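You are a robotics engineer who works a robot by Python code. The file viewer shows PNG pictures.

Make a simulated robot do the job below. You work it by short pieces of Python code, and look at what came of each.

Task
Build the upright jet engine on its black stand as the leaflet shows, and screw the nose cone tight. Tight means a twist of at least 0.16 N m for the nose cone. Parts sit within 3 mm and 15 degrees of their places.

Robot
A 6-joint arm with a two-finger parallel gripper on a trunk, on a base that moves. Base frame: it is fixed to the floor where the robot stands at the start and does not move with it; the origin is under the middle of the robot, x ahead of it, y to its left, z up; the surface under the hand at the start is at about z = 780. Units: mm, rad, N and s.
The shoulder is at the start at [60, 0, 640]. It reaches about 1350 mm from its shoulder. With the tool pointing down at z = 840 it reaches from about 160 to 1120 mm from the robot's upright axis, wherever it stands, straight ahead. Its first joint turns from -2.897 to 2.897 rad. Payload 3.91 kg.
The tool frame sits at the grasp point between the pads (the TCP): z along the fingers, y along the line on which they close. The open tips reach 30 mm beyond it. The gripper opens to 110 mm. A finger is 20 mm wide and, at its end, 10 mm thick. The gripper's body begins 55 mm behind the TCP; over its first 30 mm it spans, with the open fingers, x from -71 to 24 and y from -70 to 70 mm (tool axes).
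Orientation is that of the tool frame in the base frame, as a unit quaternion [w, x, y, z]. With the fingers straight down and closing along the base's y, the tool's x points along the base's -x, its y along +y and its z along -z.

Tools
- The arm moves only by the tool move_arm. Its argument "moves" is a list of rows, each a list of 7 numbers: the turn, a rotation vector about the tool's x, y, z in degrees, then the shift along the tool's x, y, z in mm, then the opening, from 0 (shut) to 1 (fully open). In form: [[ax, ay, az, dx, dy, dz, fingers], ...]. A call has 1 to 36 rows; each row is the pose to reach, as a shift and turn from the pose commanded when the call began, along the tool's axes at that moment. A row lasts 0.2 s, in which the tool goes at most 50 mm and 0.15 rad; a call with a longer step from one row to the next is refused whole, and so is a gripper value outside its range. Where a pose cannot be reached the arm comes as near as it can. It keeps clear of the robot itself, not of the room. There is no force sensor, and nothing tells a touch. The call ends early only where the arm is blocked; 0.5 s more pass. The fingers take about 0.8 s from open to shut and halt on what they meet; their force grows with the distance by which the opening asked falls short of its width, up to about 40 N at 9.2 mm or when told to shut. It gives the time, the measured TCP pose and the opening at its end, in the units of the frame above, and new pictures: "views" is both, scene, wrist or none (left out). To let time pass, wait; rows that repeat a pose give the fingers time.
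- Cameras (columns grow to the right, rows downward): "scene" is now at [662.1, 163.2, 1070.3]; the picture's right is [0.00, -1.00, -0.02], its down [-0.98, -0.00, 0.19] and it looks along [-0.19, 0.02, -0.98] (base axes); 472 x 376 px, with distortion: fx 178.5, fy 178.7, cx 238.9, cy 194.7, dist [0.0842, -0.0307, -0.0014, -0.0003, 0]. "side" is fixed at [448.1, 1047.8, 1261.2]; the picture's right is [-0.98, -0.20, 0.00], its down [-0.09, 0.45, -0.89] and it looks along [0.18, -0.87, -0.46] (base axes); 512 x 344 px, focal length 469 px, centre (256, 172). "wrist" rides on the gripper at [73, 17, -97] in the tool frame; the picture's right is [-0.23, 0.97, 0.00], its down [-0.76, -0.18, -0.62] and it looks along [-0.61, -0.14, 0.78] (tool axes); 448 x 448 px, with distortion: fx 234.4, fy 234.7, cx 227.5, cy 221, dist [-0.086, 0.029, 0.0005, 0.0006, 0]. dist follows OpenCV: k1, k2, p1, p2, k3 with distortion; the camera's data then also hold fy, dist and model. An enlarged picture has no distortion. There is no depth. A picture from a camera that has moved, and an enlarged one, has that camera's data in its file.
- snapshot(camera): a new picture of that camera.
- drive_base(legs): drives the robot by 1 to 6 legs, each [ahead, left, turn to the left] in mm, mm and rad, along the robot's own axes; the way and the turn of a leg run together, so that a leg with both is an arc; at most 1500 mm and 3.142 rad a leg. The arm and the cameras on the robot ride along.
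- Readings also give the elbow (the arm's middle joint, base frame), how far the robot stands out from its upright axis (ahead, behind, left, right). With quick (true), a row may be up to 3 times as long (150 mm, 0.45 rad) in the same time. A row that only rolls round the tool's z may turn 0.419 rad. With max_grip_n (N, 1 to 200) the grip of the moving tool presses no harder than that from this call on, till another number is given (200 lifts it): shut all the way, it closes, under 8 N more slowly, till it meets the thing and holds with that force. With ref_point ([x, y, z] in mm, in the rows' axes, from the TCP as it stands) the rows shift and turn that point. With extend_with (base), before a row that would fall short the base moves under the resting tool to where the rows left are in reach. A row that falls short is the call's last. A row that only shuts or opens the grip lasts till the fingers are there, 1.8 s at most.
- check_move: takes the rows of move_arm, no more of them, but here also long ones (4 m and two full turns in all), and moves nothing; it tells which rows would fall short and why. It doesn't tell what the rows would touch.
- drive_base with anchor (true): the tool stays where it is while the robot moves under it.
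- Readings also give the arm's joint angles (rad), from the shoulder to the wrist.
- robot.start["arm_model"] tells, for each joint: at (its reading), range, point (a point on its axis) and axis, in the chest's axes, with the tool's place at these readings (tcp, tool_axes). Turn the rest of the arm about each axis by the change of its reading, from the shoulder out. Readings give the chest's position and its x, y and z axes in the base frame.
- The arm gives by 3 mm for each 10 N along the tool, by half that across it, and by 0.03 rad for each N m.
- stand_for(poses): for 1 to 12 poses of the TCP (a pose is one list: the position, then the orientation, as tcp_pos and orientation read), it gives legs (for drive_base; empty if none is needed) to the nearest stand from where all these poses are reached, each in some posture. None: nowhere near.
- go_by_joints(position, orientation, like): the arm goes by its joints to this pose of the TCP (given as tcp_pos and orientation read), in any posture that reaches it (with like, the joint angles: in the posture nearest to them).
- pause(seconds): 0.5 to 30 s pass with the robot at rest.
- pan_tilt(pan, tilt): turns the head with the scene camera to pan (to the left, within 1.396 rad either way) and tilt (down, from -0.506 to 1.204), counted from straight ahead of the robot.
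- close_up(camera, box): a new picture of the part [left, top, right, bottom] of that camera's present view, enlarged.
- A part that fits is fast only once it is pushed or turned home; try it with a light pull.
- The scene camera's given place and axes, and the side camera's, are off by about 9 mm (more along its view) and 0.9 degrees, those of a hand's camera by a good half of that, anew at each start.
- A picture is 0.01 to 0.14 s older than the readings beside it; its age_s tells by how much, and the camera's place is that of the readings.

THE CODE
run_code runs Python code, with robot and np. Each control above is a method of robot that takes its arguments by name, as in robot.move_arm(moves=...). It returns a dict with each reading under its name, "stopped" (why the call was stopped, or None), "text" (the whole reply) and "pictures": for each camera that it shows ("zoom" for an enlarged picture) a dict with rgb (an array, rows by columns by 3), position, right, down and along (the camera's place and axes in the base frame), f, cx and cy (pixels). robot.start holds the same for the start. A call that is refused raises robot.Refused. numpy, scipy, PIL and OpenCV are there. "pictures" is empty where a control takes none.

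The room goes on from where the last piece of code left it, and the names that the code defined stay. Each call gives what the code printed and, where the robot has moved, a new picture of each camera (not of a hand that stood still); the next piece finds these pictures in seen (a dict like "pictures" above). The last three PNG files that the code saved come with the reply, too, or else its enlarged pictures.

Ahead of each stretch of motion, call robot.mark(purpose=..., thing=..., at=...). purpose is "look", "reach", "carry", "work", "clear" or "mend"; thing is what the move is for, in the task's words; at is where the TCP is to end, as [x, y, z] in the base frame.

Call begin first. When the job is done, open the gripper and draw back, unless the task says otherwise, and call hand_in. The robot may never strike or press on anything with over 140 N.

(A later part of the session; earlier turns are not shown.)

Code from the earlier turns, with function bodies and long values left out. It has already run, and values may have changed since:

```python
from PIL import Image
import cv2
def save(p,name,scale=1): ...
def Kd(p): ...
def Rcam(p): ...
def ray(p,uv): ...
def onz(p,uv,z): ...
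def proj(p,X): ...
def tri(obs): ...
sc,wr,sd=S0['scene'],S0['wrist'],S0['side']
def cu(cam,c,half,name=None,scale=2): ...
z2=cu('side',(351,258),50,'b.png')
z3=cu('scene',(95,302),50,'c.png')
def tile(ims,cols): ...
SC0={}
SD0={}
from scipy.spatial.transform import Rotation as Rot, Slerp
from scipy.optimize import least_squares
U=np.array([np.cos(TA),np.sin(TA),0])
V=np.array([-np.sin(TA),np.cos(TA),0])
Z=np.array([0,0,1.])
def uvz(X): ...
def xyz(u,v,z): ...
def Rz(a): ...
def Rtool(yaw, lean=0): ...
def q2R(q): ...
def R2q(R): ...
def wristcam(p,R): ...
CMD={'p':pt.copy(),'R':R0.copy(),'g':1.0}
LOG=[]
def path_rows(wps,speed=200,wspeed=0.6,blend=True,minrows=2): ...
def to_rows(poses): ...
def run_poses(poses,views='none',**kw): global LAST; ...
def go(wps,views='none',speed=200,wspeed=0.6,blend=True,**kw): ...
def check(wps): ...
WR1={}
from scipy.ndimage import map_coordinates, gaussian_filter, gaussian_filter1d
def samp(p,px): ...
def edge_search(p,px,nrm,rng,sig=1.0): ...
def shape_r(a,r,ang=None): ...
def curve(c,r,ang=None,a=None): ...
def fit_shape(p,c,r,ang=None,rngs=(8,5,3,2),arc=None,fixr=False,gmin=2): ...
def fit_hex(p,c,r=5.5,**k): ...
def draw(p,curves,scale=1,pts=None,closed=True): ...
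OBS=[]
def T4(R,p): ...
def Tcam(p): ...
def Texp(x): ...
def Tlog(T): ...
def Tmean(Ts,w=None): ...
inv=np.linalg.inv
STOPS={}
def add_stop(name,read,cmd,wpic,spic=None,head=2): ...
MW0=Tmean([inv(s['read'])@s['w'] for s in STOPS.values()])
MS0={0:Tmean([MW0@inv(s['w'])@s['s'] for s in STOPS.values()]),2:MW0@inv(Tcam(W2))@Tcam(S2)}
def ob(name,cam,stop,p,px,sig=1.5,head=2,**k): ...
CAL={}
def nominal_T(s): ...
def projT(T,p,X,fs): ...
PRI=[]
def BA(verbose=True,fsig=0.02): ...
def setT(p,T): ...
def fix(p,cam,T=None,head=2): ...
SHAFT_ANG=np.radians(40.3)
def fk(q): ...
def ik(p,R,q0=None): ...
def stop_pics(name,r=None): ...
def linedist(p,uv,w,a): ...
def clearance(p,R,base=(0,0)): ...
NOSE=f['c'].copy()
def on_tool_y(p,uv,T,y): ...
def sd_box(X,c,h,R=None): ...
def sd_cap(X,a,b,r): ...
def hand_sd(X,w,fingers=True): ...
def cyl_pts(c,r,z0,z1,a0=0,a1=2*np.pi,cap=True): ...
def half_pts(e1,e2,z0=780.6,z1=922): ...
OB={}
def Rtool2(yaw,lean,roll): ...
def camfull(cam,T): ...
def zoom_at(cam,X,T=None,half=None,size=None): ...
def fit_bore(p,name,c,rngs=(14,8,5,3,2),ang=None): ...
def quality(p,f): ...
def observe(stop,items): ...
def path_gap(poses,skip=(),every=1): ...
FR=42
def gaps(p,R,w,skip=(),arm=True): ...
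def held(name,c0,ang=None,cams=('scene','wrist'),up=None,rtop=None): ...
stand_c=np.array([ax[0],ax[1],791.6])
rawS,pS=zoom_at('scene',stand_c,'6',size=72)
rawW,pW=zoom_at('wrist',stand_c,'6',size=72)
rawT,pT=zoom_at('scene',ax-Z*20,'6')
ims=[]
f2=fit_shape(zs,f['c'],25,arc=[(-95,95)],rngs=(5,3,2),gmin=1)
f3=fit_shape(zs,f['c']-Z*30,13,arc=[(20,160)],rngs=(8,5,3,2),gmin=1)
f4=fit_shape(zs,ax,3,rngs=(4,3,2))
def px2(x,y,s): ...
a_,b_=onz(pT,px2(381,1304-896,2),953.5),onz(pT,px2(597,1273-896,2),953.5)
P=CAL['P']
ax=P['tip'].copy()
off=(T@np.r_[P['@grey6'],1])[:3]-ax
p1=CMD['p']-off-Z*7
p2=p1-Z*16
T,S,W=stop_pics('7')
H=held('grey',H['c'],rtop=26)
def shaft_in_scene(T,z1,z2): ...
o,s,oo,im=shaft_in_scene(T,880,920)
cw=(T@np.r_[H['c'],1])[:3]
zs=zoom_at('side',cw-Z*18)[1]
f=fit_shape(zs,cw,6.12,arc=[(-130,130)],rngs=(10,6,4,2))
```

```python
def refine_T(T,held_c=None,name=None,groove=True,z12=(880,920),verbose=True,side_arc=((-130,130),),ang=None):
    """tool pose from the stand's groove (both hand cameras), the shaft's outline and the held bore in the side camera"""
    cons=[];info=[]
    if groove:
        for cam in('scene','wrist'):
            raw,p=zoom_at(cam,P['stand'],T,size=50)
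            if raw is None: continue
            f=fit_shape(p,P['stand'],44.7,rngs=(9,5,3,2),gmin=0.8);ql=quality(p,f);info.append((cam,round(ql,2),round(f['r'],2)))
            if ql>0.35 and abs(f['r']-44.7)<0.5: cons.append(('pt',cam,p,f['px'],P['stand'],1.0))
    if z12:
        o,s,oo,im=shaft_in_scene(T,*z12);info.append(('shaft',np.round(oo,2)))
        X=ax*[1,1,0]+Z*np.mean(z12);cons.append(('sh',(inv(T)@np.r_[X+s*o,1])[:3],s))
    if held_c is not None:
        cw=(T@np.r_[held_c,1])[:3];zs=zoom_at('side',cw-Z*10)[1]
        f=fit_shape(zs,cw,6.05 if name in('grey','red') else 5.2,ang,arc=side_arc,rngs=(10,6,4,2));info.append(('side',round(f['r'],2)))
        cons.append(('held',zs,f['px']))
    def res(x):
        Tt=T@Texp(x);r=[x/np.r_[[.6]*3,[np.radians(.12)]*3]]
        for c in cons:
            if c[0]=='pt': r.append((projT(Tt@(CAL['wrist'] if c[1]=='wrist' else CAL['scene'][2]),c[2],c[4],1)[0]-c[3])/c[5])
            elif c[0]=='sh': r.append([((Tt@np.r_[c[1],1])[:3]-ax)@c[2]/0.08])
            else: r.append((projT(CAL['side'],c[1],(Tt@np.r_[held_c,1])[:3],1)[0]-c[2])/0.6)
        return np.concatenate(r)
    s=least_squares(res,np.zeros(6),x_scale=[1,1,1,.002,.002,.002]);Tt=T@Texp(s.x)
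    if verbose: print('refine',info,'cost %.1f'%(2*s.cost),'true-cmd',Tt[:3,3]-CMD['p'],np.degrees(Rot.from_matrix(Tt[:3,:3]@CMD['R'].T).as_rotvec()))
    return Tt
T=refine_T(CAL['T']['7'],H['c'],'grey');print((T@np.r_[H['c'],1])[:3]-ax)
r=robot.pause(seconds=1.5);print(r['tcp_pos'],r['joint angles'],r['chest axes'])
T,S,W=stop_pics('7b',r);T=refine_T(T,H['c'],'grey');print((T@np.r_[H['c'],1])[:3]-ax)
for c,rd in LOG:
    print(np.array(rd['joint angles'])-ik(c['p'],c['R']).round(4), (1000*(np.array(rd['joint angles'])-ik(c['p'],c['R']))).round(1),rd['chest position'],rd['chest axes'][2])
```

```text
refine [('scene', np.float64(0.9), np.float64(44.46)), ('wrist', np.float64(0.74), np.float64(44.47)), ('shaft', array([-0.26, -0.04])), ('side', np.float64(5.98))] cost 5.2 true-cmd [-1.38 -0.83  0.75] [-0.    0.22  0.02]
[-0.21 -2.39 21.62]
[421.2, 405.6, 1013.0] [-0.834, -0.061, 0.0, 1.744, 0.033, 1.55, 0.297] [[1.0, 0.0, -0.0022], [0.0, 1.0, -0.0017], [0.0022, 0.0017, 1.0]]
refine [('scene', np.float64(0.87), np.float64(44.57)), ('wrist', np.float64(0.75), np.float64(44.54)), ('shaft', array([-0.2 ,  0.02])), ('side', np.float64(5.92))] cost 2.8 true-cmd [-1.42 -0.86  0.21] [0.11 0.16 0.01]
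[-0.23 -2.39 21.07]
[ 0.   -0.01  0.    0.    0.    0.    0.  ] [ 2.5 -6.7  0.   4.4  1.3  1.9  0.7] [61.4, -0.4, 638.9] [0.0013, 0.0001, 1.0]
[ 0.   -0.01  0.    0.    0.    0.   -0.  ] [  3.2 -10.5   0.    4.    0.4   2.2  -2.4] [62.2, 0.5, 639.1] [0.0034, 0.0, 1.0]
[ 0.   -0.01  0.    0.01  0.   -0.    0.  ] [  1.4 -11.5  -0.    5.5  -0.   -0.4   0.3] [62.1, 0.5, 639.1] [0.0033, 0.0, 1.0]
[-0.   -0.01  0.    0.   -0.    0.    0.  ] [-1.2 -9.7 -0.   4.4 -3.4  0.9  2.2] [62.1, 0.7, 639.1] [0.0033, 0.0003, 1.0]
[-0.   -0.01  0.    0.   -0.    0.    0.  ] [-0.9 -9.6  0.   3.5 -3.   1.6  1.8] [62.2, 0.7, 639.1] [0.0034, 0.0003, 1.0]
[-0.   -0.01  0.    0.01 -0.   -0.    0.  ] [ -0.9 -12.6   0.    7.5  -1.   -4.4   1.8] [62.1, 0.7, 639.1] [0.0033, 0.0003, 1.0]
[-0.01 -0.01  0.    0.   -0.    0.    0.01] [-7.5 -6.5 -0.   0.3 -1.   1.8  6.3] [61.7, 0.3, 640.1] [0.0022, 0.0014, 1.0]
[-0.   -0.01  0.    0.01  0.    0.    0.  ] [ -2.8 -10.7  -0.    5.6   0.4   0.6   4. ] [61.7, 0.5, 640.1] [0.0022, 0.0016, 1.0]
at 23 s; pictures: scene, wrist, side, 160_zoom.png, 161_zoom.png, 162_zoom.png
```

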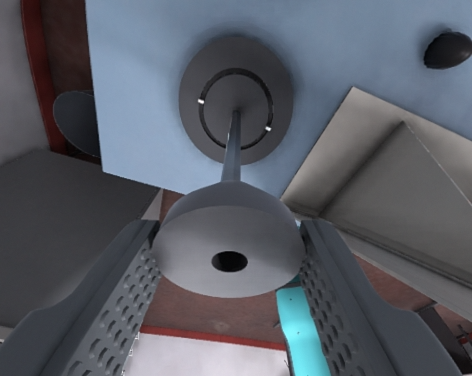

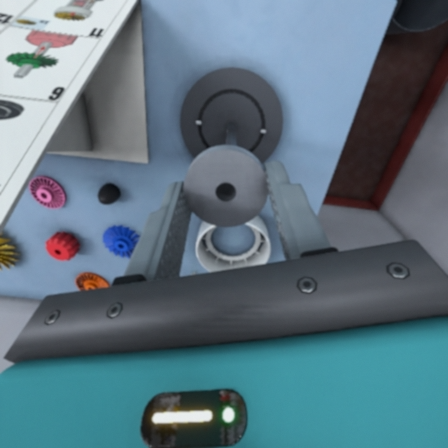

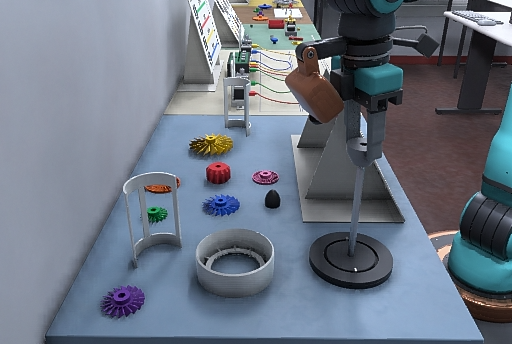

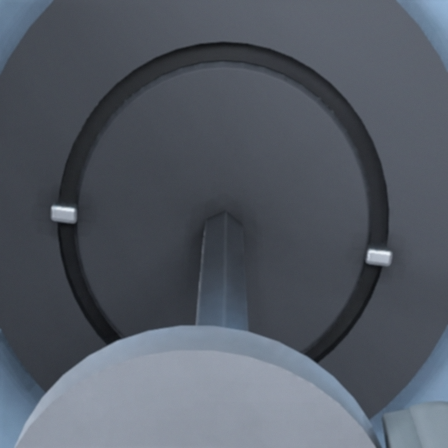

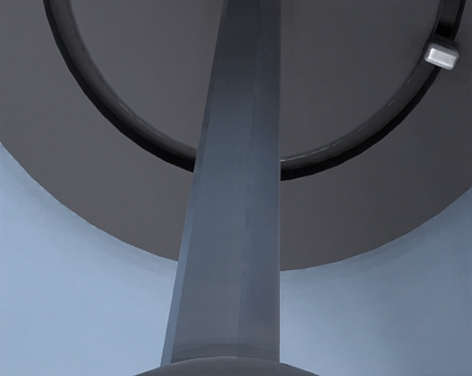

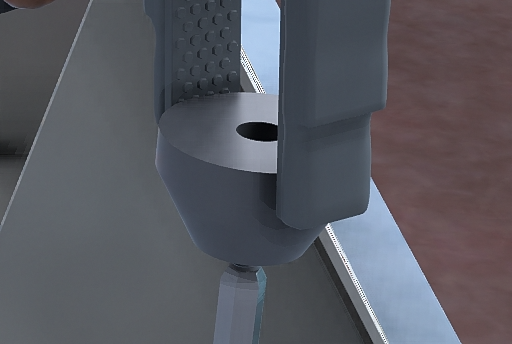

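```python
def meas(name,tag,z12=(880,920),groove=True,side=True,side_arc=((-130,130),)):
    global T,H
    T,S,W=stop_pics(tag)
    H=held(name,H['c'],ang=H['ang'],rtop=26 if name in('grey','red') else 14)
    T=refine_T(T,H['c'] if side else None,name,groove,z12,side_arc=side_arc,ang=None if H['ang'] is None else SHAFT_ANG)
    off=(T@np.r_[H['c'],1])[:3]-ax;print('bore top - tip',off);return off
r=go([(CMD['p']+[0.1,1.1,-2],CMD['R'],0,20),(CMD['p']+[0.1,1.1,-6],CMD['R'],0,20)])
off=meas('grey','8')
Image.new('RGB',(8,8)).save('a.png')
```

```text
t 23.7 tcp [420.5, 407.4, 1008.1] err [-1.34 -0.27  1.11] rot [-0.11  0.07  0.06] grip 48.3 q [-0.836, -0.058, 0.0, 1.751, 0.03, 1.545, 0.298] stopped None
grey in tool [ 0.83 -0.18 20.69] res [array([-0.5, -0.1]), array([-0.6,  0.1])] r [np.float64(6.11), np.float64(6.13)] q [np.float64(1.0), np.float64(1.0)] ang [None, None]
refine [('scene', np.float64(0.88), np.float64(44.5)), ('wrist', np.float64(0.75), np.float64(44.5)), ('shaft', array([-1.14, -1.  ])), ('side', np.float64(6.0))] cost 5.7 true-cmd [-1.18 -1.4   1.21] [-0.16  0.18  0.06]
bore top - tip [ 0.11 -1.92 16.09]
at 24 s; pictures: scene, wrist, side, a.png
```

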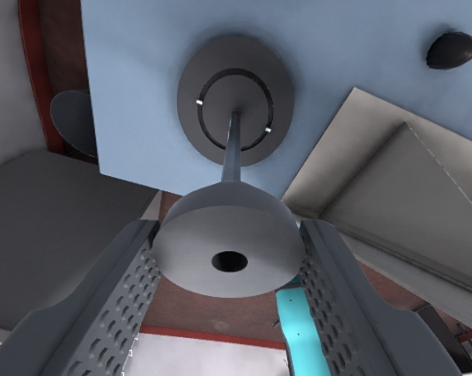

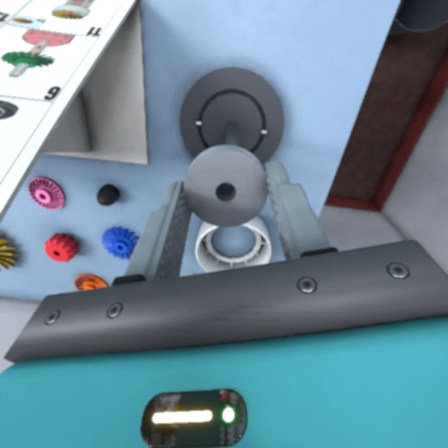

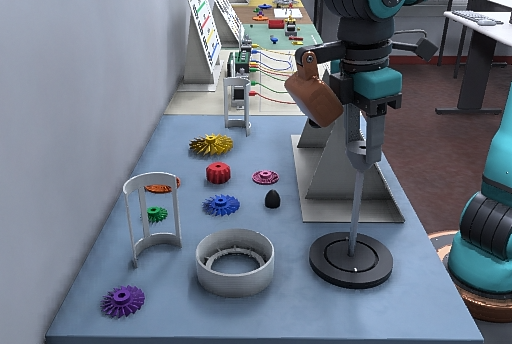

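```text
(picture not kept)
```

```python
c=np.array([-0.15,2.0,0])
r=go([(CMD['p']+c-Z*0.5,CMD['R'],0,10),(CMD['p']+c-Z*16,CMD['R'],0,25)])
off=meas('grey','9',z12=(860,900))
save(H['ims'][1],'a.png')
```

```text
t 25.5 tcp [419.6, 408.1, 991.0] err [-2.09 -1.57  0.01] rot [-0.11  0.07  0.06] grip 48.3 q [-0.838, -0.052, 0.0, 1.777, 0.03, 1.515, 0.298] stopped None
grey in tool [ 0.84 -0.19 20.72] res [array([-0.5, -0.1]), array([-0.5,  0.1])] r [np.float64(6.11), np.float64(6.13)] q [np.float64(0.99), np.float64(1.0)] ang [None, None]
refine [('scene', np.float64(0.9), np.float64(44.64)), ('wrist', np.float64(0.72), np.float64(44.6)), ('shaft', array([-0.5 , -0.48])), ('side', np.float64(5.24))] cost 11.2 true-cmd [-0.09 -1.11  0.47] [-0.21  0.34 -0.02]
bore top - tip [ 0.99  0.35 -0.66]
at 25 s; pictures: scene, wrist, side, a.png
```

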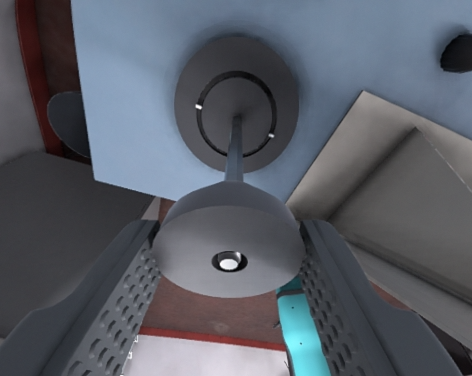

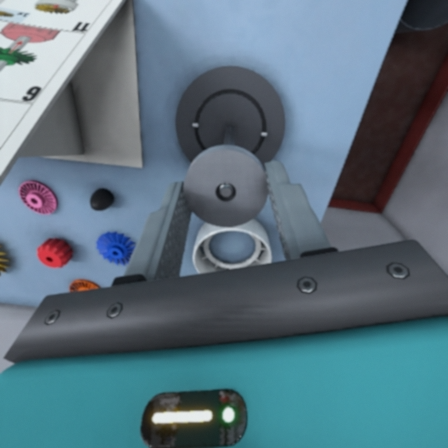

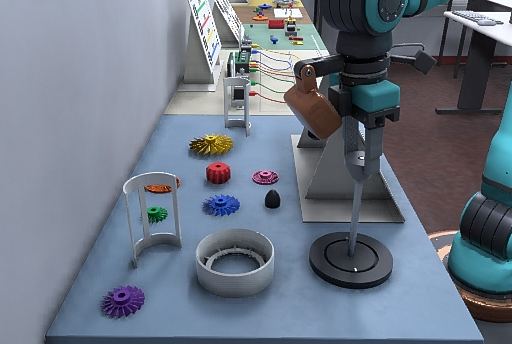

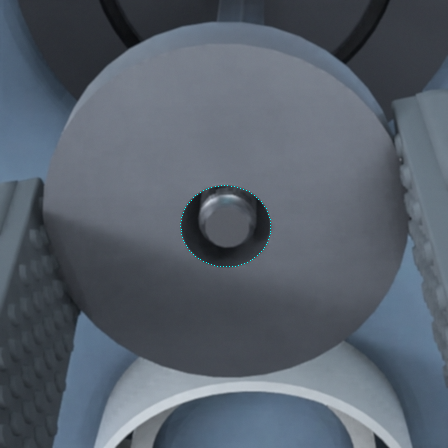

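```python
def tip_stereo(T,tag=None):
    ps=[];c=ax.copy();raws=[]
    for cam in('scene','wrist'):
        raw,p=zoom_at(cam,c,T);ps.append(p);raws.append(raw)
    for rn in((12,8,5,3),(4,3,2)):
        fs=[fit_shape(p,c,3.0,rngs=rn,fixr=True) for p in ps];c,e=tri([(p,f['px']) for p,f in zip(ps,fs)])
    print('tip seen - model',c-ax,'res',e,'q',[round(quality(p,f),2) for p,f in zip(ps,fs)])
    return c,ps,fs
c,ps,fs=tip_stereo(T);print('bore - tip, stereo',(T@np.r_[H['c'],1])[:3]-c)
im1=[draw(p,[curve(f['c'],3)]) for p,f in zip(ps,fs)]
r=go([(CMD['p']-Z*65,CMD['R'],0,55)])
T,S,W=stop_pics('10');T=refine_T(T,z12=None)
save(tile(im1,2),'a.png',1.5)
save(zoom_at('side',ax-Z*70,half=70)[1],'b.png',2)
```

```text
tip seen - model [-0.4  -0.47 -0.74] res [array([3.7, 0.6]), array([ 2.2, -0.3])] q [np.float64(1.0), np.float64(0.47)]
bore - tip, stereo [1.39 0.81 0.08]
t 27.4 tcp [421.5, 408.6, 925.9] err [-0.19 -1.07 -0.09] rot [-0.14  0.18  0.06] grip 48.3 q [-0.838, -0.038, 0.0, 1.881, 0.03, 1.396, 0.295] stopped None
refine [('scene', np.float64(0.86), np.float64(44.58)), ('wrist', np.float64(0.67), np.float64(44.58))] cost 4.5 true-cmd [-1.01 -1.38  0.34] [-0.22  0.12  0.04]
at 27 s; pictures: scene, wrist, side, a.png, b.png
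```

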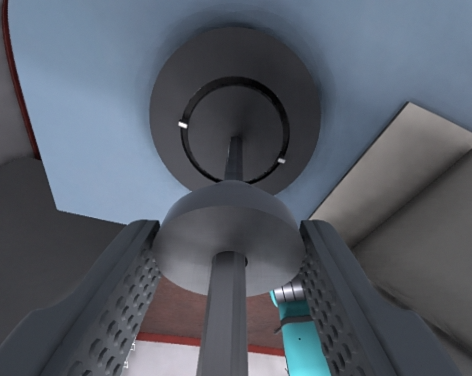

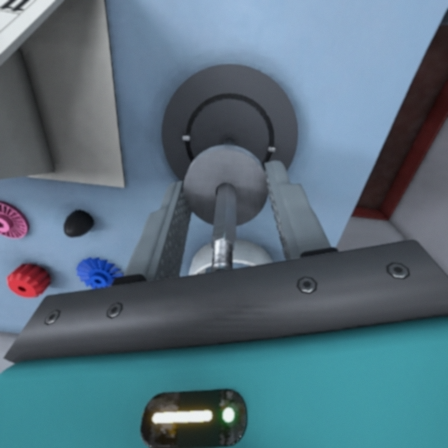

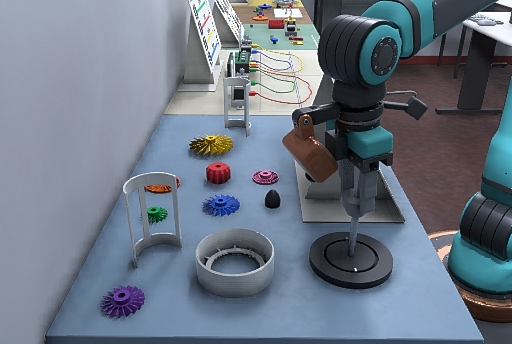

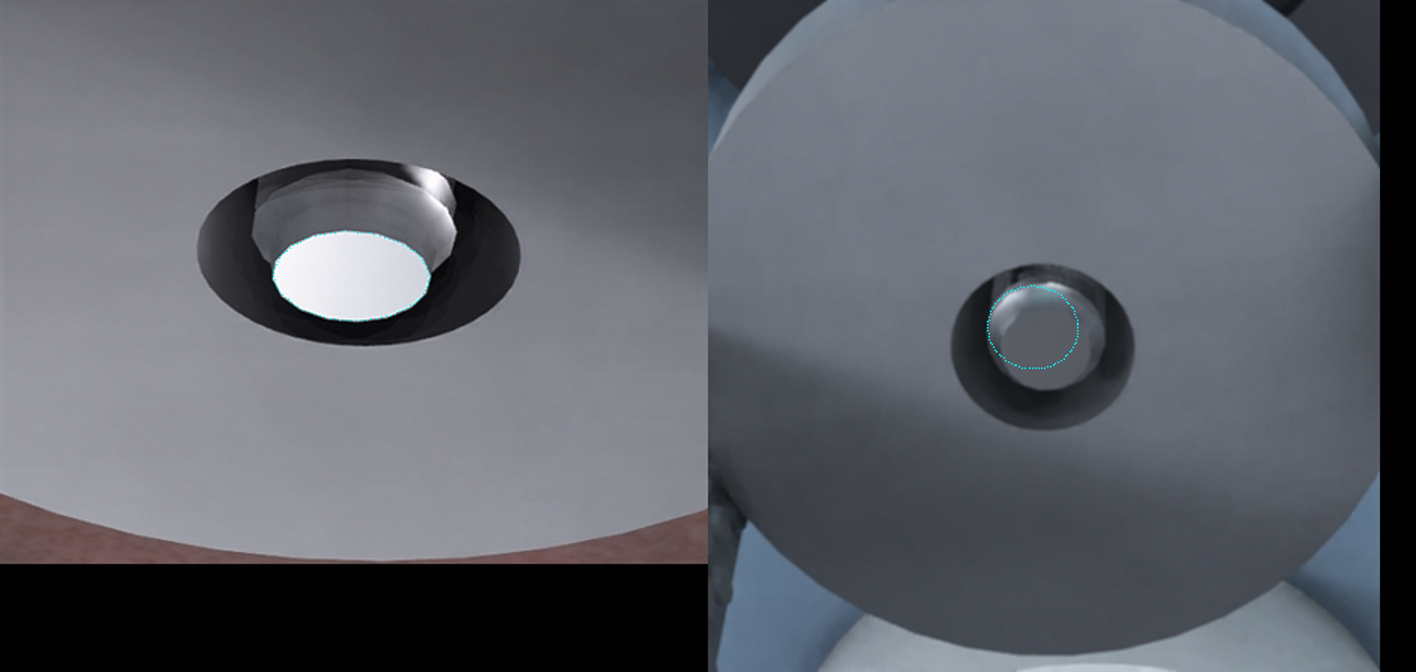

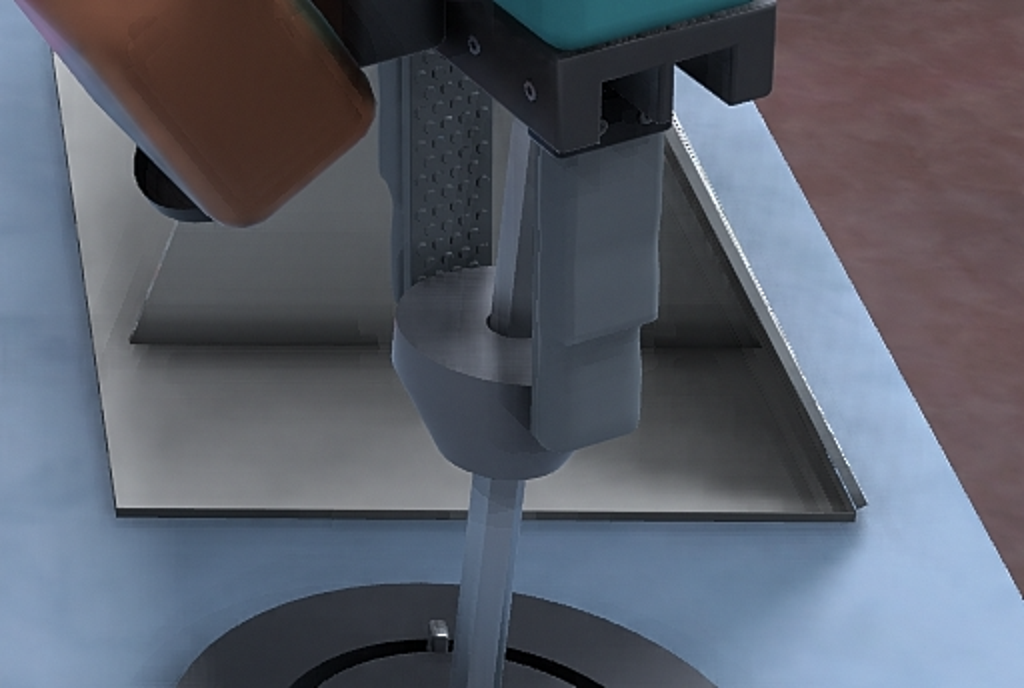

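```python
robot.mark(purpose='clear',thing='grey tail cone',at=CMD['p'].tolist())
r=run_poses([(CMD['p'],CMD['R'],0.53)])
zs=zoom_at('side',P['stand']+Z*15,half=50)[1]
save(draw(zs,[curve(P['stand']+Z*30,25)],2),'a.png')
pw=fix(cu('wrist',(368,212),45),'wrist',T);save(pw,'b.png',2)
pd=fix(cu('side',(60,290),70),'side');save(pd,'c.png',2)
```

```text
t 28.0 tcp [421.6, 409.0, 925.5] err [-0.09 -0.67 -0.49] rot [-0.14  0.18  0.06] grip 58.3 q [-0.838, -0.038, 0.0, 1.881, 0.031, 1.396, 0.295] stopped None
at 28 s; pictures: scene, wrist, side, a.png, b.png, c.png
```

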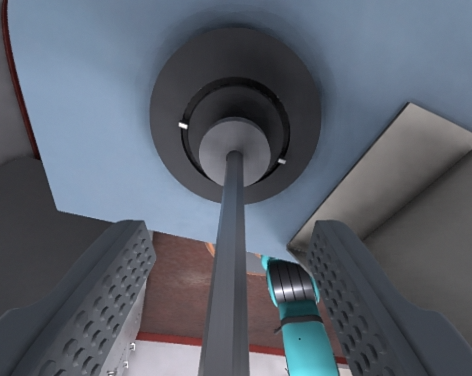

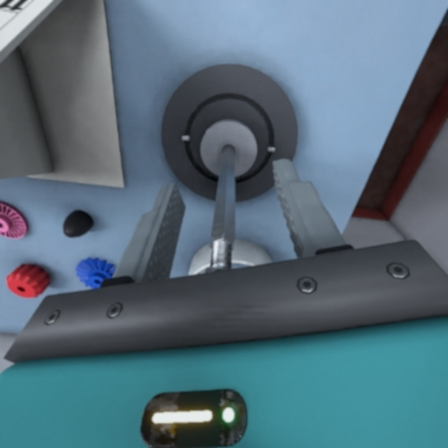

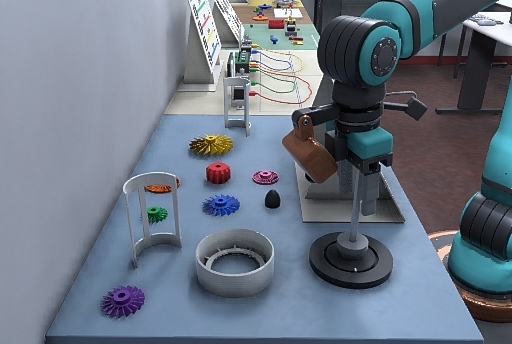

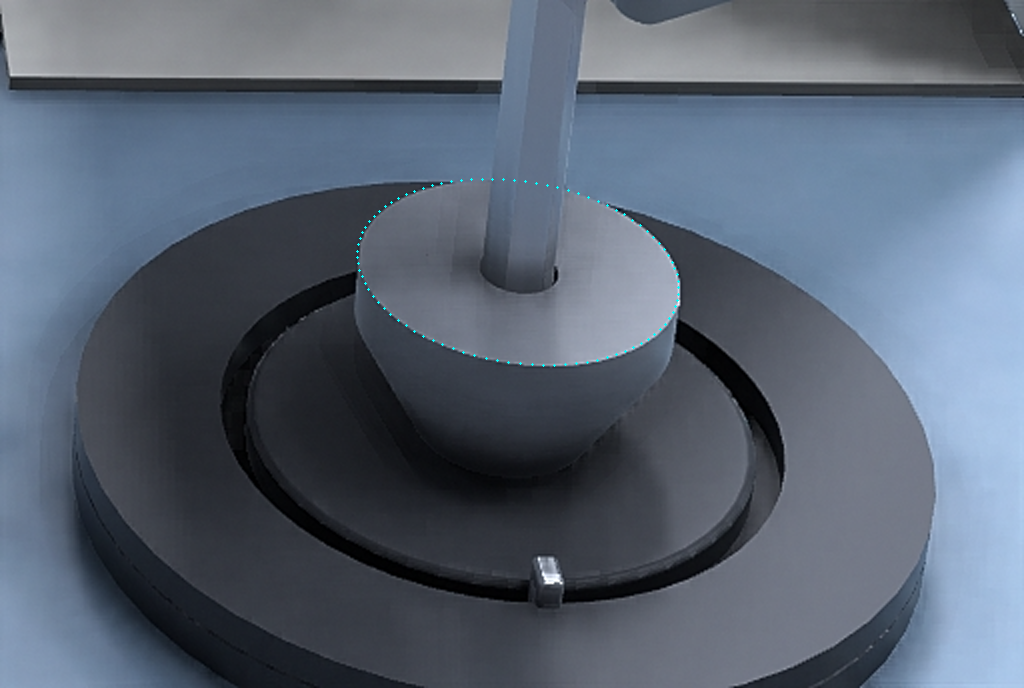

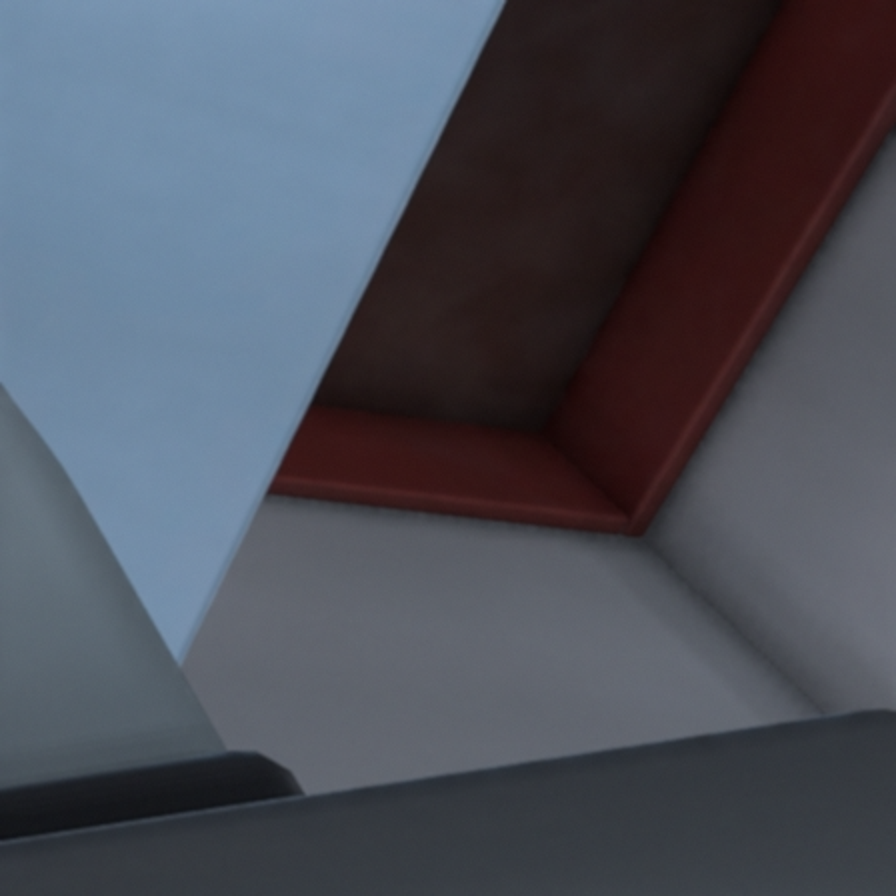

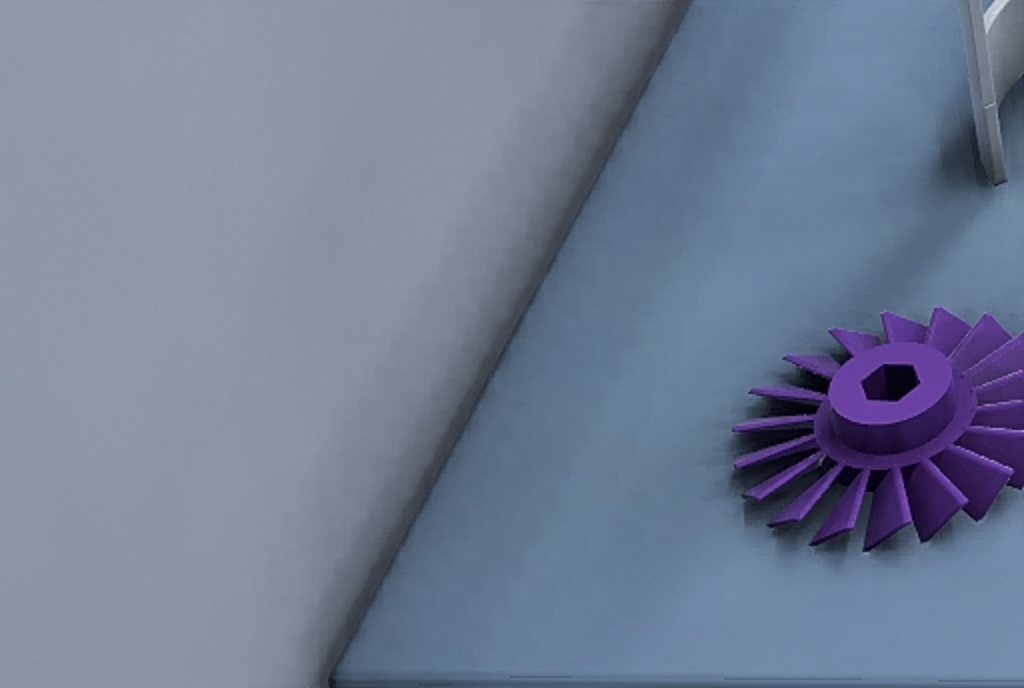

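```python
print('baseboard foot',uvz(onz(pw,[px2(315,404,2),px2(550,433,2),px2(785,0,2)],0)))
print('table back edge',uvz(onz(pd,[px2(332,678,2),px2(690,0,2)],779.6)),uvz(onz(fix(sd,'side'),(163,115),779.6)))
# baseboard top corner lies above the foot corner
Fc=onz(pw,px2(550,433,2),0);v=ray(pw,px2(633,522,2))[0];t=np.linalg.norm((Fc-pw['position'])[:2])/np.linalg.norm(v[:2]);zt=(pw['position']+v*t)[2];print('top z',zt,uvz(onz(pw,px2(643,537,2),zt)))
# wheel outlines
for k,r0,dz in [('orange',37,-7),('pink',31,-7)]:
    p=fix(SC0[k],'scene','0',0);best=None
    for d in np.arange(-10,-4,0.5):
        f=fit_shape(p,P[k]+Z*d,r0,rngs=(10,5,3,2));e=np.linalg.norm((f['c']-P[k])[:2]);
        if best is None or e<best[0]: best=(e,d,f['r'])
    print(k,best)
def profile(p,c,w=45,z0=775,z1=830,res=0.1):
    d=c-p['position'];d[2]=0;d/=np.linalg.norm(d);s=np.cross(d,Z)
    ss=np.arange(-w,w,res);zz=np.arange(z1,z0,-res);G=c*[1,1,0]+ss[None,:,None]*s+zz[:,None,None]*Z
    im=np.ascontiguousarray(np.clip(samp(p,proj(p,G.reshape(-1,3)).reshape(len(zz),len(ss),2))*1.2,0,255).astype(np.uint8))
    for z in range(int(np.ceil(z0/5)*5),int(z1),5):
        y=int((z1-z)/res);cv2.line(im,(0,y),(25,y),(255,255,0),1);cv2.putText(im,str(z),(28,y+4),0,0.4,(255,255,0),1)
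    for x in range(-int(w//10*10),int(w),10):
        xx=int((x+w)/res);cv2.line(im,(xx,0),(xx,15),(255,255,0),1);cv2.putText(im,str(x),(xx-8,28),0,0.4,(255,255,0),1)
    return im
save(tile([profile(fix(SD0[k],'side'),P[k] if k!='nose' else NOSE,z0=765,z1=825) for k in('pink','blue','red','nose','green','purple')],2),'a.png')
```

```text
baseboard foot [[ 935.07  996.42    0.  ]
 [ 937.27 1129.03    0.  ]
 [ 693.49 1127.79    0.  ]]
table back edge [[933.69 474.15 779.6 ]
 [931.51 261.91 779.6 ]] [ 921.36 -378.58  779.6 ]
top z 85.5040508347289 [ 948.39 1136.56   85.5 ]
orange (np.float64(0.9000873551099395), np.float64(-7.5), np.float64(36.428330408861044))
pink (np.float64(0.05679618333311415), np.float64(-8.0), np.float64(29.244276998541846))
at 28 s; pictures: a.png
```

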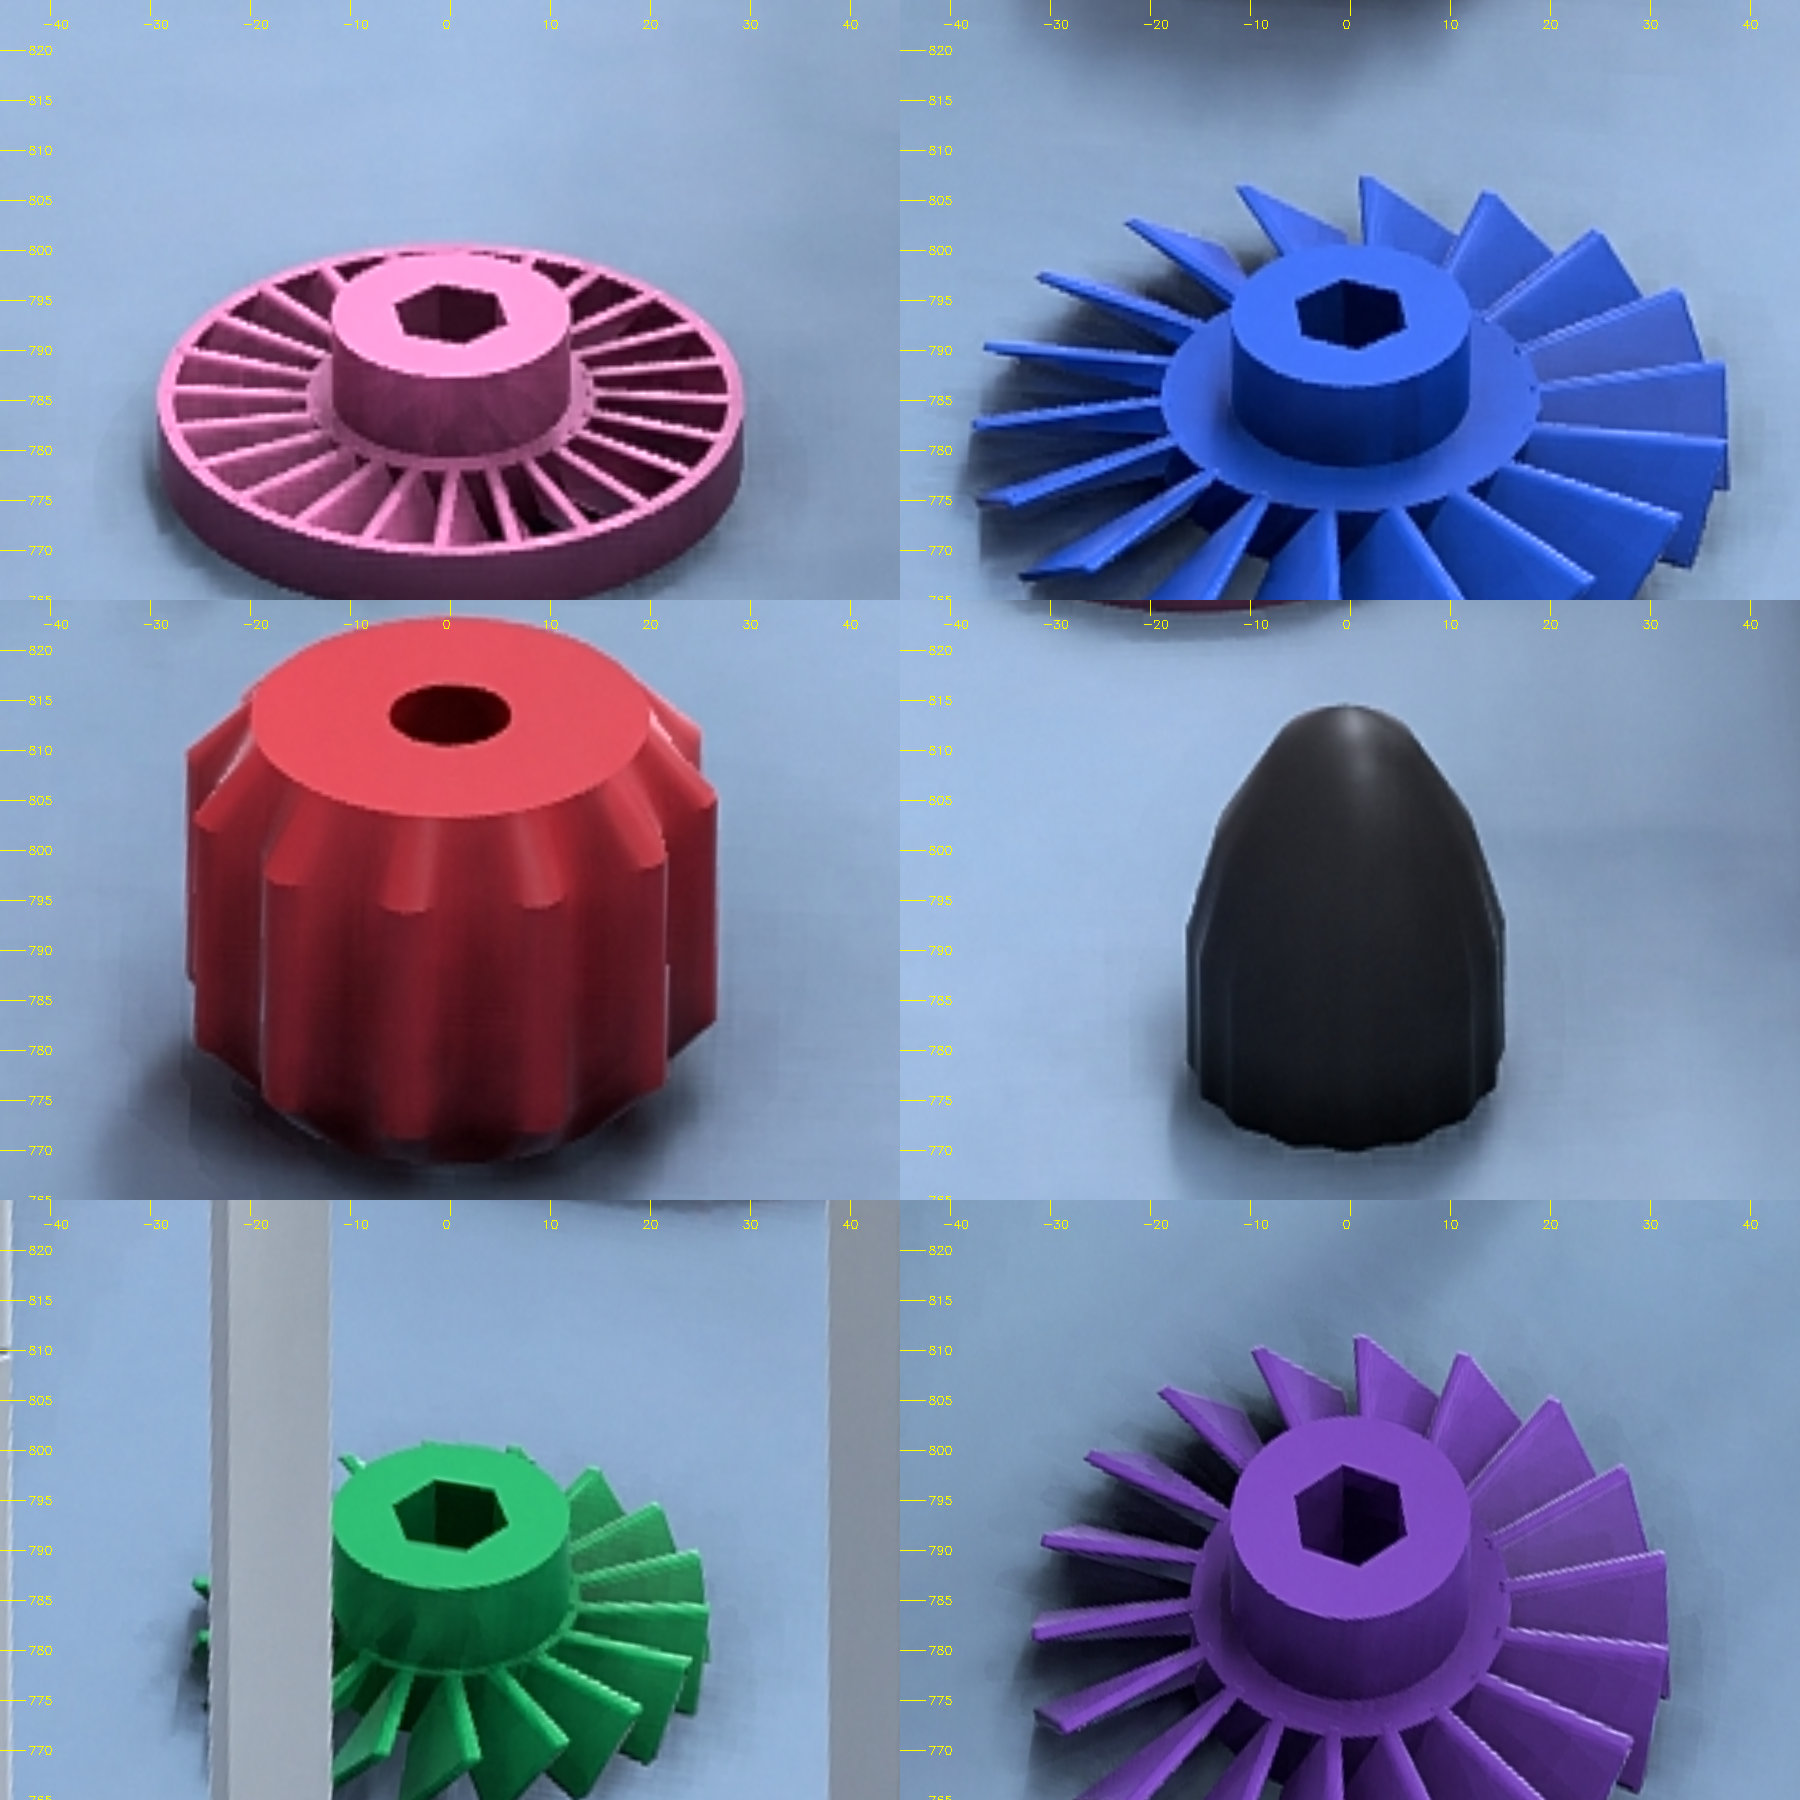

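```python
ZT=779.6
OB['wall']=np.array([xyz(931.5+0.0135*v,v,z) for v in np.arange(-300,700,6) for z in np.arange(780,1250,6)])
RAD={'orange':36.5,'pink':29.3,'red':27,'green':26,'blue':38,'purple':32,'yellow':60}
def set_ob(k):
    OB[k]=cyl_pts(P[k],RAD[k],ZT,P[k][2]) if k=='red' else np.vstack([cyl_pts(P[k],12,ZT,P[k][2]),cyl_pts(P[k],RAD[k],ZT,P[k][2]-(8 if k!='yellow' else 12))])
for k in RAD: set_ob(k)
OB['nose']=cyl_pts(NOSE,16,ZT,814)
def gaps(p,R,w,skip=(),arm=True,n=4):
    out={}
    for k,X in OB.items():
        if k in skip: continue
        X=X[np.linalg.norm(X-(p-R[:,2]*100),axis=1)<230]
        if not len(X): continue
        for part,d in hand_sd((X-p)@R,w).items(): out[k+'/'+part]=round(float(d.min()),1)
    if arm: out['leaflet/forearm']=round(clearance(p,R)[0]-FR,1)
    return dict(sorted(out.items(),key=lambda t:t[1])[:n])
TY=0.1865
def search(k,depth,w,yaws=range(-150,151,10),leans=(-0.25,-0.2,-0.15,-0.1,0,0.1,0.15,0.2,0.25),c=None):
    c=P[k] if c is None else c
    for l in leans:
        res=[]
        for yw in yaws:
            R=Rtool(TY+np.radians(yw),l);p=c-Z*depth-R[:,2]*30
            g=gaps(p,R,w,skip=(k,),n=3);res.append((min(g.values()),yw,g))
        res.sort(key=lambda t:-t[0]);print(k,l,res[0],[(t[1],t[0]) for t in res[1:4]])
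search('orange',6,40,leans=(0,0.1,0.15))
search('green',6,40)
search('purple',6,40,leans=(-0.15,-0.1,0,0.1,0.15))
```

```text
orange 0 (15.5, 130, {'wall/body': 15.5, 'wall/wrist': 18.6, 'wall/wcam': 27.4}) [(140, 15.4), (-90, 14.6), (90, 14.6)]
orange 0.1 (14.6, -90, {'wall/body': 14.6, 'wall/wrist': 18.6, 'wall/finger': 44.6}) [(90, 14.6), (-70, 13.6), (70, 13.6)]
orange 0.15 (15.1, -70, {'wall/body': 15.1, 'wall/head': 19.7, 'wall/wrist': 30.6}) [(70, 15.1), (-90, 14.6), (90, 14.6)]
green -0.25 (29.3, -120, {'wall/body': 29.3, 'wall/wcam': 31.7, 'orange/head': 41.3}) [(-130, 27.4), (-110, 24.5), (-140, 24.3)]
green -0.2 (27.0, -120, {'wall/body': 27.0, 'wall/wcam': 28.1, 'orange/head': 45.4}) [(-110, 22.9), (-130, 22.7), (-90, 21.0)]
green -0.15 (24.4, -120, {'wall/wcam': 24.4, 'wall/body': 24.9, 'A/body': 41.5}) [(-110, 21.5), (-90, 21.0), (-100, 20.2)]
green -0.1 (20.9, -120, {'wall/wcam': 20.9, 'wall/body': 22.7, 'wall/wrist': 36.7}) [(-110, 20.0), (-90, 19.6), (-100, 19.5)]
green 0 (17.9, -100, {'wall/body': 17.9, 'A/wcam': 22.8, 'wall/wrist': 25.0}) [(-110, 17.1), (-120, 14.1), (150, 10.4)]
green 0.1 (15.6, -100, {'wall/body': 15.6, 'A/wcam': 17.7, 'wall/wrist': 20.9}) [(-110, 12.5), (60, 12.3), (-120, 7.7)]
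green 0.15 (14.7, 60, {'A/head': 14.7, 'wall/head': 15.4, 'wall/body': 24.9}) [(-100, 14.4), (-110, 10.3), (50, 7.2)]
green 0.2 (15.8, 60, {'A/head': 15.8, 'wall/head': 18.8, 'wall/body': 27.0}) [(-100, 13.4), (0, 12.4), (50, 11.4)]
green 0.25 (18.0, 60, {'A/head': 18.0, 'wall/head': 22.2, 'wall/body': 29.3}) [(50, 15.8), (0, 14.1), (10, 13.9)]
purple -0.15 (26.9, 150, {'A/body': 26.9, 'wall/wcam': 30.9, 'A/wcam': 34.0}) [(140, 23.5), (80, 16.4), (130, 13.4)]
purple -0.1 (24.6, 140, {'A/wcam': 24.6, 'A/body': 34.0, 'wall/wcam': 34.0}) [(150, 22.5), (70, 14.3), (80, 12.9)]
purple 0 (23.6, 140, {'wall/wcam': 23.6, 'A/body': 25.3, 'wall/wrist': 26.9}) [(70, 18.8), (130, 14.6), (150, 13.0)]
purple 0.1 (21.9, 70, {'wall/body': 21.9, 'wall/head': 25.9, 'A/wcam': 26.4}) [(60, 14.2), (80, 12.8), (130, 11.8)]
purple 0.15 (23.3, 70, {'wall/body': 23.3, 'A/wrist': 24.5, 'A/wcam': 25.9}) [(60, 17.4), (80, 13.5), (-50, 9.1)]
at 28 s; pictures: none, as the robot has not moved
```

```python
OB['stack']=cyl_pts(ax,25,793,824)
BIAS=np.array([-0.9,-0.3,0.2])   # true minus commanded, on average
def plan_pick(k,yw,lean,depth,c=None):
    R=Rtool(TY+np.radians(yw),lean);c=P[k] if c is None else c
    return c-Z*depth-R[:,2]*30,R
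def mid(Ra,Rb,t): return Slerp([0,1],Rot.from_matrix([Ra,Rb]))(t).as_matrix()
pg,Rg=plan_pick('orange',90,0,6.5)
Ra=CMD['R'];g=42/110
wps=[(CMD['p']+Z*85+U*12+V*4,Ra,0.5,160),(xyz(640,260,1020),mid(Ra,Rg,0.35),0.45),(xyz(815,70,915),Rg,g),(pg+Z*45-BIAS,Rg,g,140),(pg+Z*18-BIAS,Rg,g,70)]
poses=path_rows(wps,220,0.65);print(len(poses),path_gap(poses))
robot.mark(purpose='reach',thing='orange turbine wheel',at=pg.tolist())
```

```text
19 [('wall/body', (13.6, 17)), ('orange/finger', (13.9, 18)), ('shaft/finger', (17.0, 3)), ('wall/wrist', (17.7, 17)), ('shaft/body', (17.8, 0))]
at 28 s; pictures: none, as the robot has not moved
```

```python
NS=[11]
def look_part(k,show=True):
    """where the part on the table lies as seen from the hand; returns the tool pose and the part's centre and hex angle"""
    tag=str(NS[0]);NS[0]+=1
    T,S,W=stop_pics(tag);ps=[zoom_at(cam,P[k],T,size=16)[1] for cam in('scene','wrist')];c=P[k].copy()
    for rn in((22,14,8,5,3,2),(4,3,2)):
        fs=[fit_bore(p,k,c,rn) for p in ps];c,e=tri([(p,f['px']) for p,f in zip(ps,fs)])
    ql=[round(float(quality(p,f)),2) for p,f in zip(ps,fs)]
    ang=None if fs[0]['ang'] is None else np.mean([f['ang'] for f in fs])
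    print(k,'seen - model',c-P[k],'res',e,'q',ql,'r',[round(float(f['r']),2) for f in fs],'ang',None if ang is None else [round(float(np.degrees(f['ang'])),1) for f in fs],'in tool',(inv(T)@np.r_[c,1])[:3])
    if show: save(tile([draw(p,[curve(f['c'],f['r'],f['ang'])]) for p,f in zip(ps,fs)],2),'a.png')
    return T,c,ang,min(ql)
r=run_poses(poses)
T,c,ang,ql=look_part('orange')
save(fix(cu('side',(150,120),110),'side'),'b.png',2)
```

```text
t 32.3 tcp [819.6, 218.8, 833.8] err [-1.74 -0.73 -0.96] rot [-0.1   0.23  0.03] grip 42.1 q [-0.281, 0.363, 0.0, 1.539, -0.002, 1.237, -1.473] stopped None
orange seen - model [ 0.31  0.69 -0.24] res [array([-7.3, -1. ]), array([-6.3,  0.9])] q [1.0, 1.0] r [5.24, 5.25] ang [47.8, 47.7] in tool [-0.69 -1.45 40.39]
at 32 s; pictures: scene, wrist, side, a.png, b.png
```

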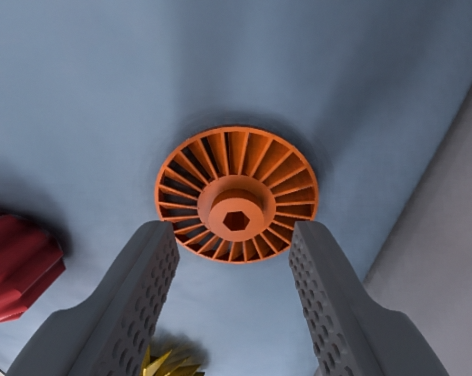

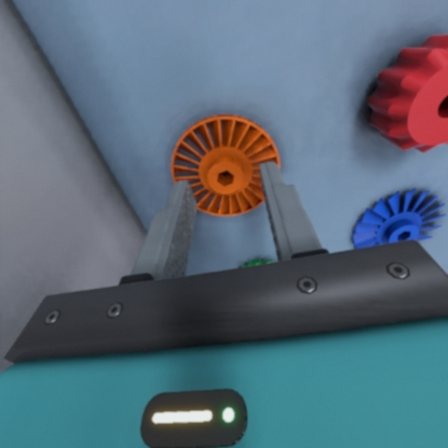

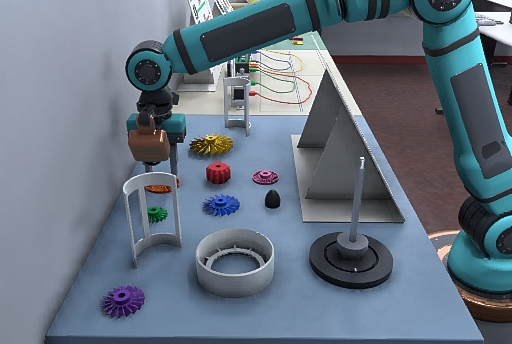

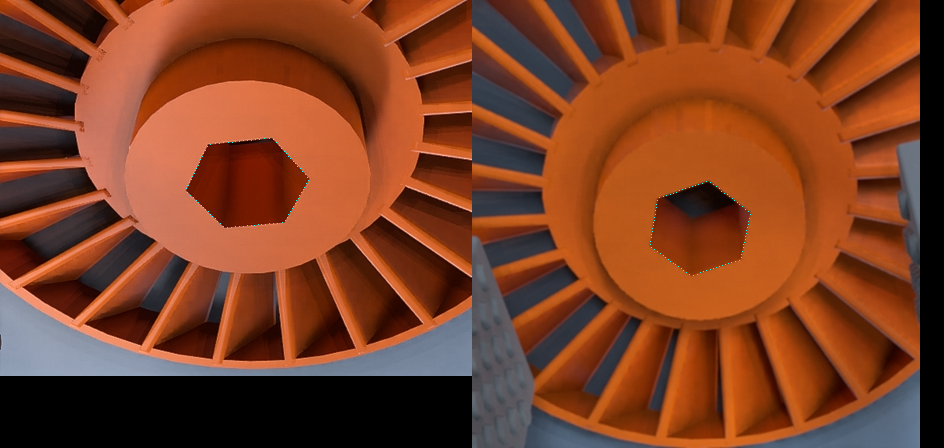

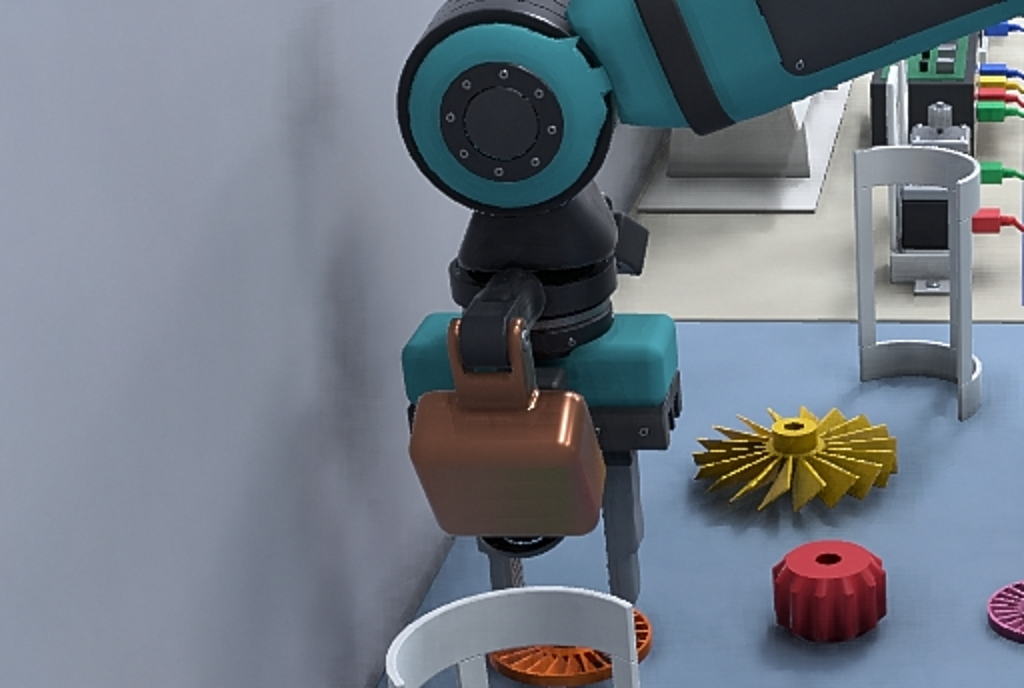

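```python
print([l[1]['head pan, tilt'] for l in LOG])
for k,s in STOPS.items():
    if s['head']==2:
        D=inv(inv(MW0)@MS0[2])@inv(s['w'])@s['s'];x=Tlog(D);print(k,x[:3],np.degrees(x[3:]))
A=MS0[0];B=MS0[2];D=B@inv(A);rv=Rot.from_matrix(D[:3,:3]).as_rotvec();print(rv,np.linalg.lstsq(np.eye(3)-D[:3,:3],D[:3,3],rcond=1e-3)[0])
fl=zoom_at('scene',[0,21,30],None)[1];fr=zoom_at('scene',[0,-21,30],None)[1]
wl=zoom_at('wrist',[0,21,30],None)[1];wr_=zoom_at('wrist',[0,-21,30],None)[1]
def fing_outline(w):
    a,b,c=CAL['fing'];b=b+(w-110)/2;o=[]
    for s in(1,-1):
        o+= [np.linspace([a,s*b,0],[a,s*b,c],30),np.linspace([a,s*b,c],[-a,s*b,c],30),np.linspace([-a,s*b,c],[-a,s*b,0],30)]
    return o
save(tile([draw(p,fing_outline(LAST['grip_width']),2) for p in(fl,fr,wl,wr_)],2),'a.png')
```

```text
[[0.024, 0.188], [0.009, 0.527], [0.009, 0.527], [0.009, 0.527], [0.009, 0.527], [0.009, 0.527], [0.009, 0.527], [0.009, 0.527], [0.009, 0.527], [0.009, 0.527], [0.009, 0.527], [0.009, 0.527], [0.009, 0.527]]
3 [ 0.6  0.3 -1. ] [-0.06 -0.14  0.04]
4 [ 0.41  0.33 -0.61] [-0.13 -0.08 -0.12]
5 [-0.29  0.09 -1.24] [-0.11 -0.12 -0.03]
6 [-0.46  0.2  -1.26] [-0.   -0.1  -0.01]
7 [ 0.04  0.58 -1.4 ] [-0.03 -0.11 -0.07]
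7b [-0.03  0.67 -1.33] [-0.02 -0.11 -0.07]
8 [ 0.49 -0.13 -1.56] [-0.09 -0.07  0.06]
9 [-0.39 -0.82 -0.25] [-0.02 -0.08 -0.16]
10 [ 1.17 -0.05 -0.34] [-0.12 -0.14 -0.05]
11 [ 1.14  1.29 -1.59] [-0.09 -0.05 -0.01]
[ 0.02  0.34 -0.01] [ -83.94    1.8  -129.87]
at 32 s; pictures: a.png
```

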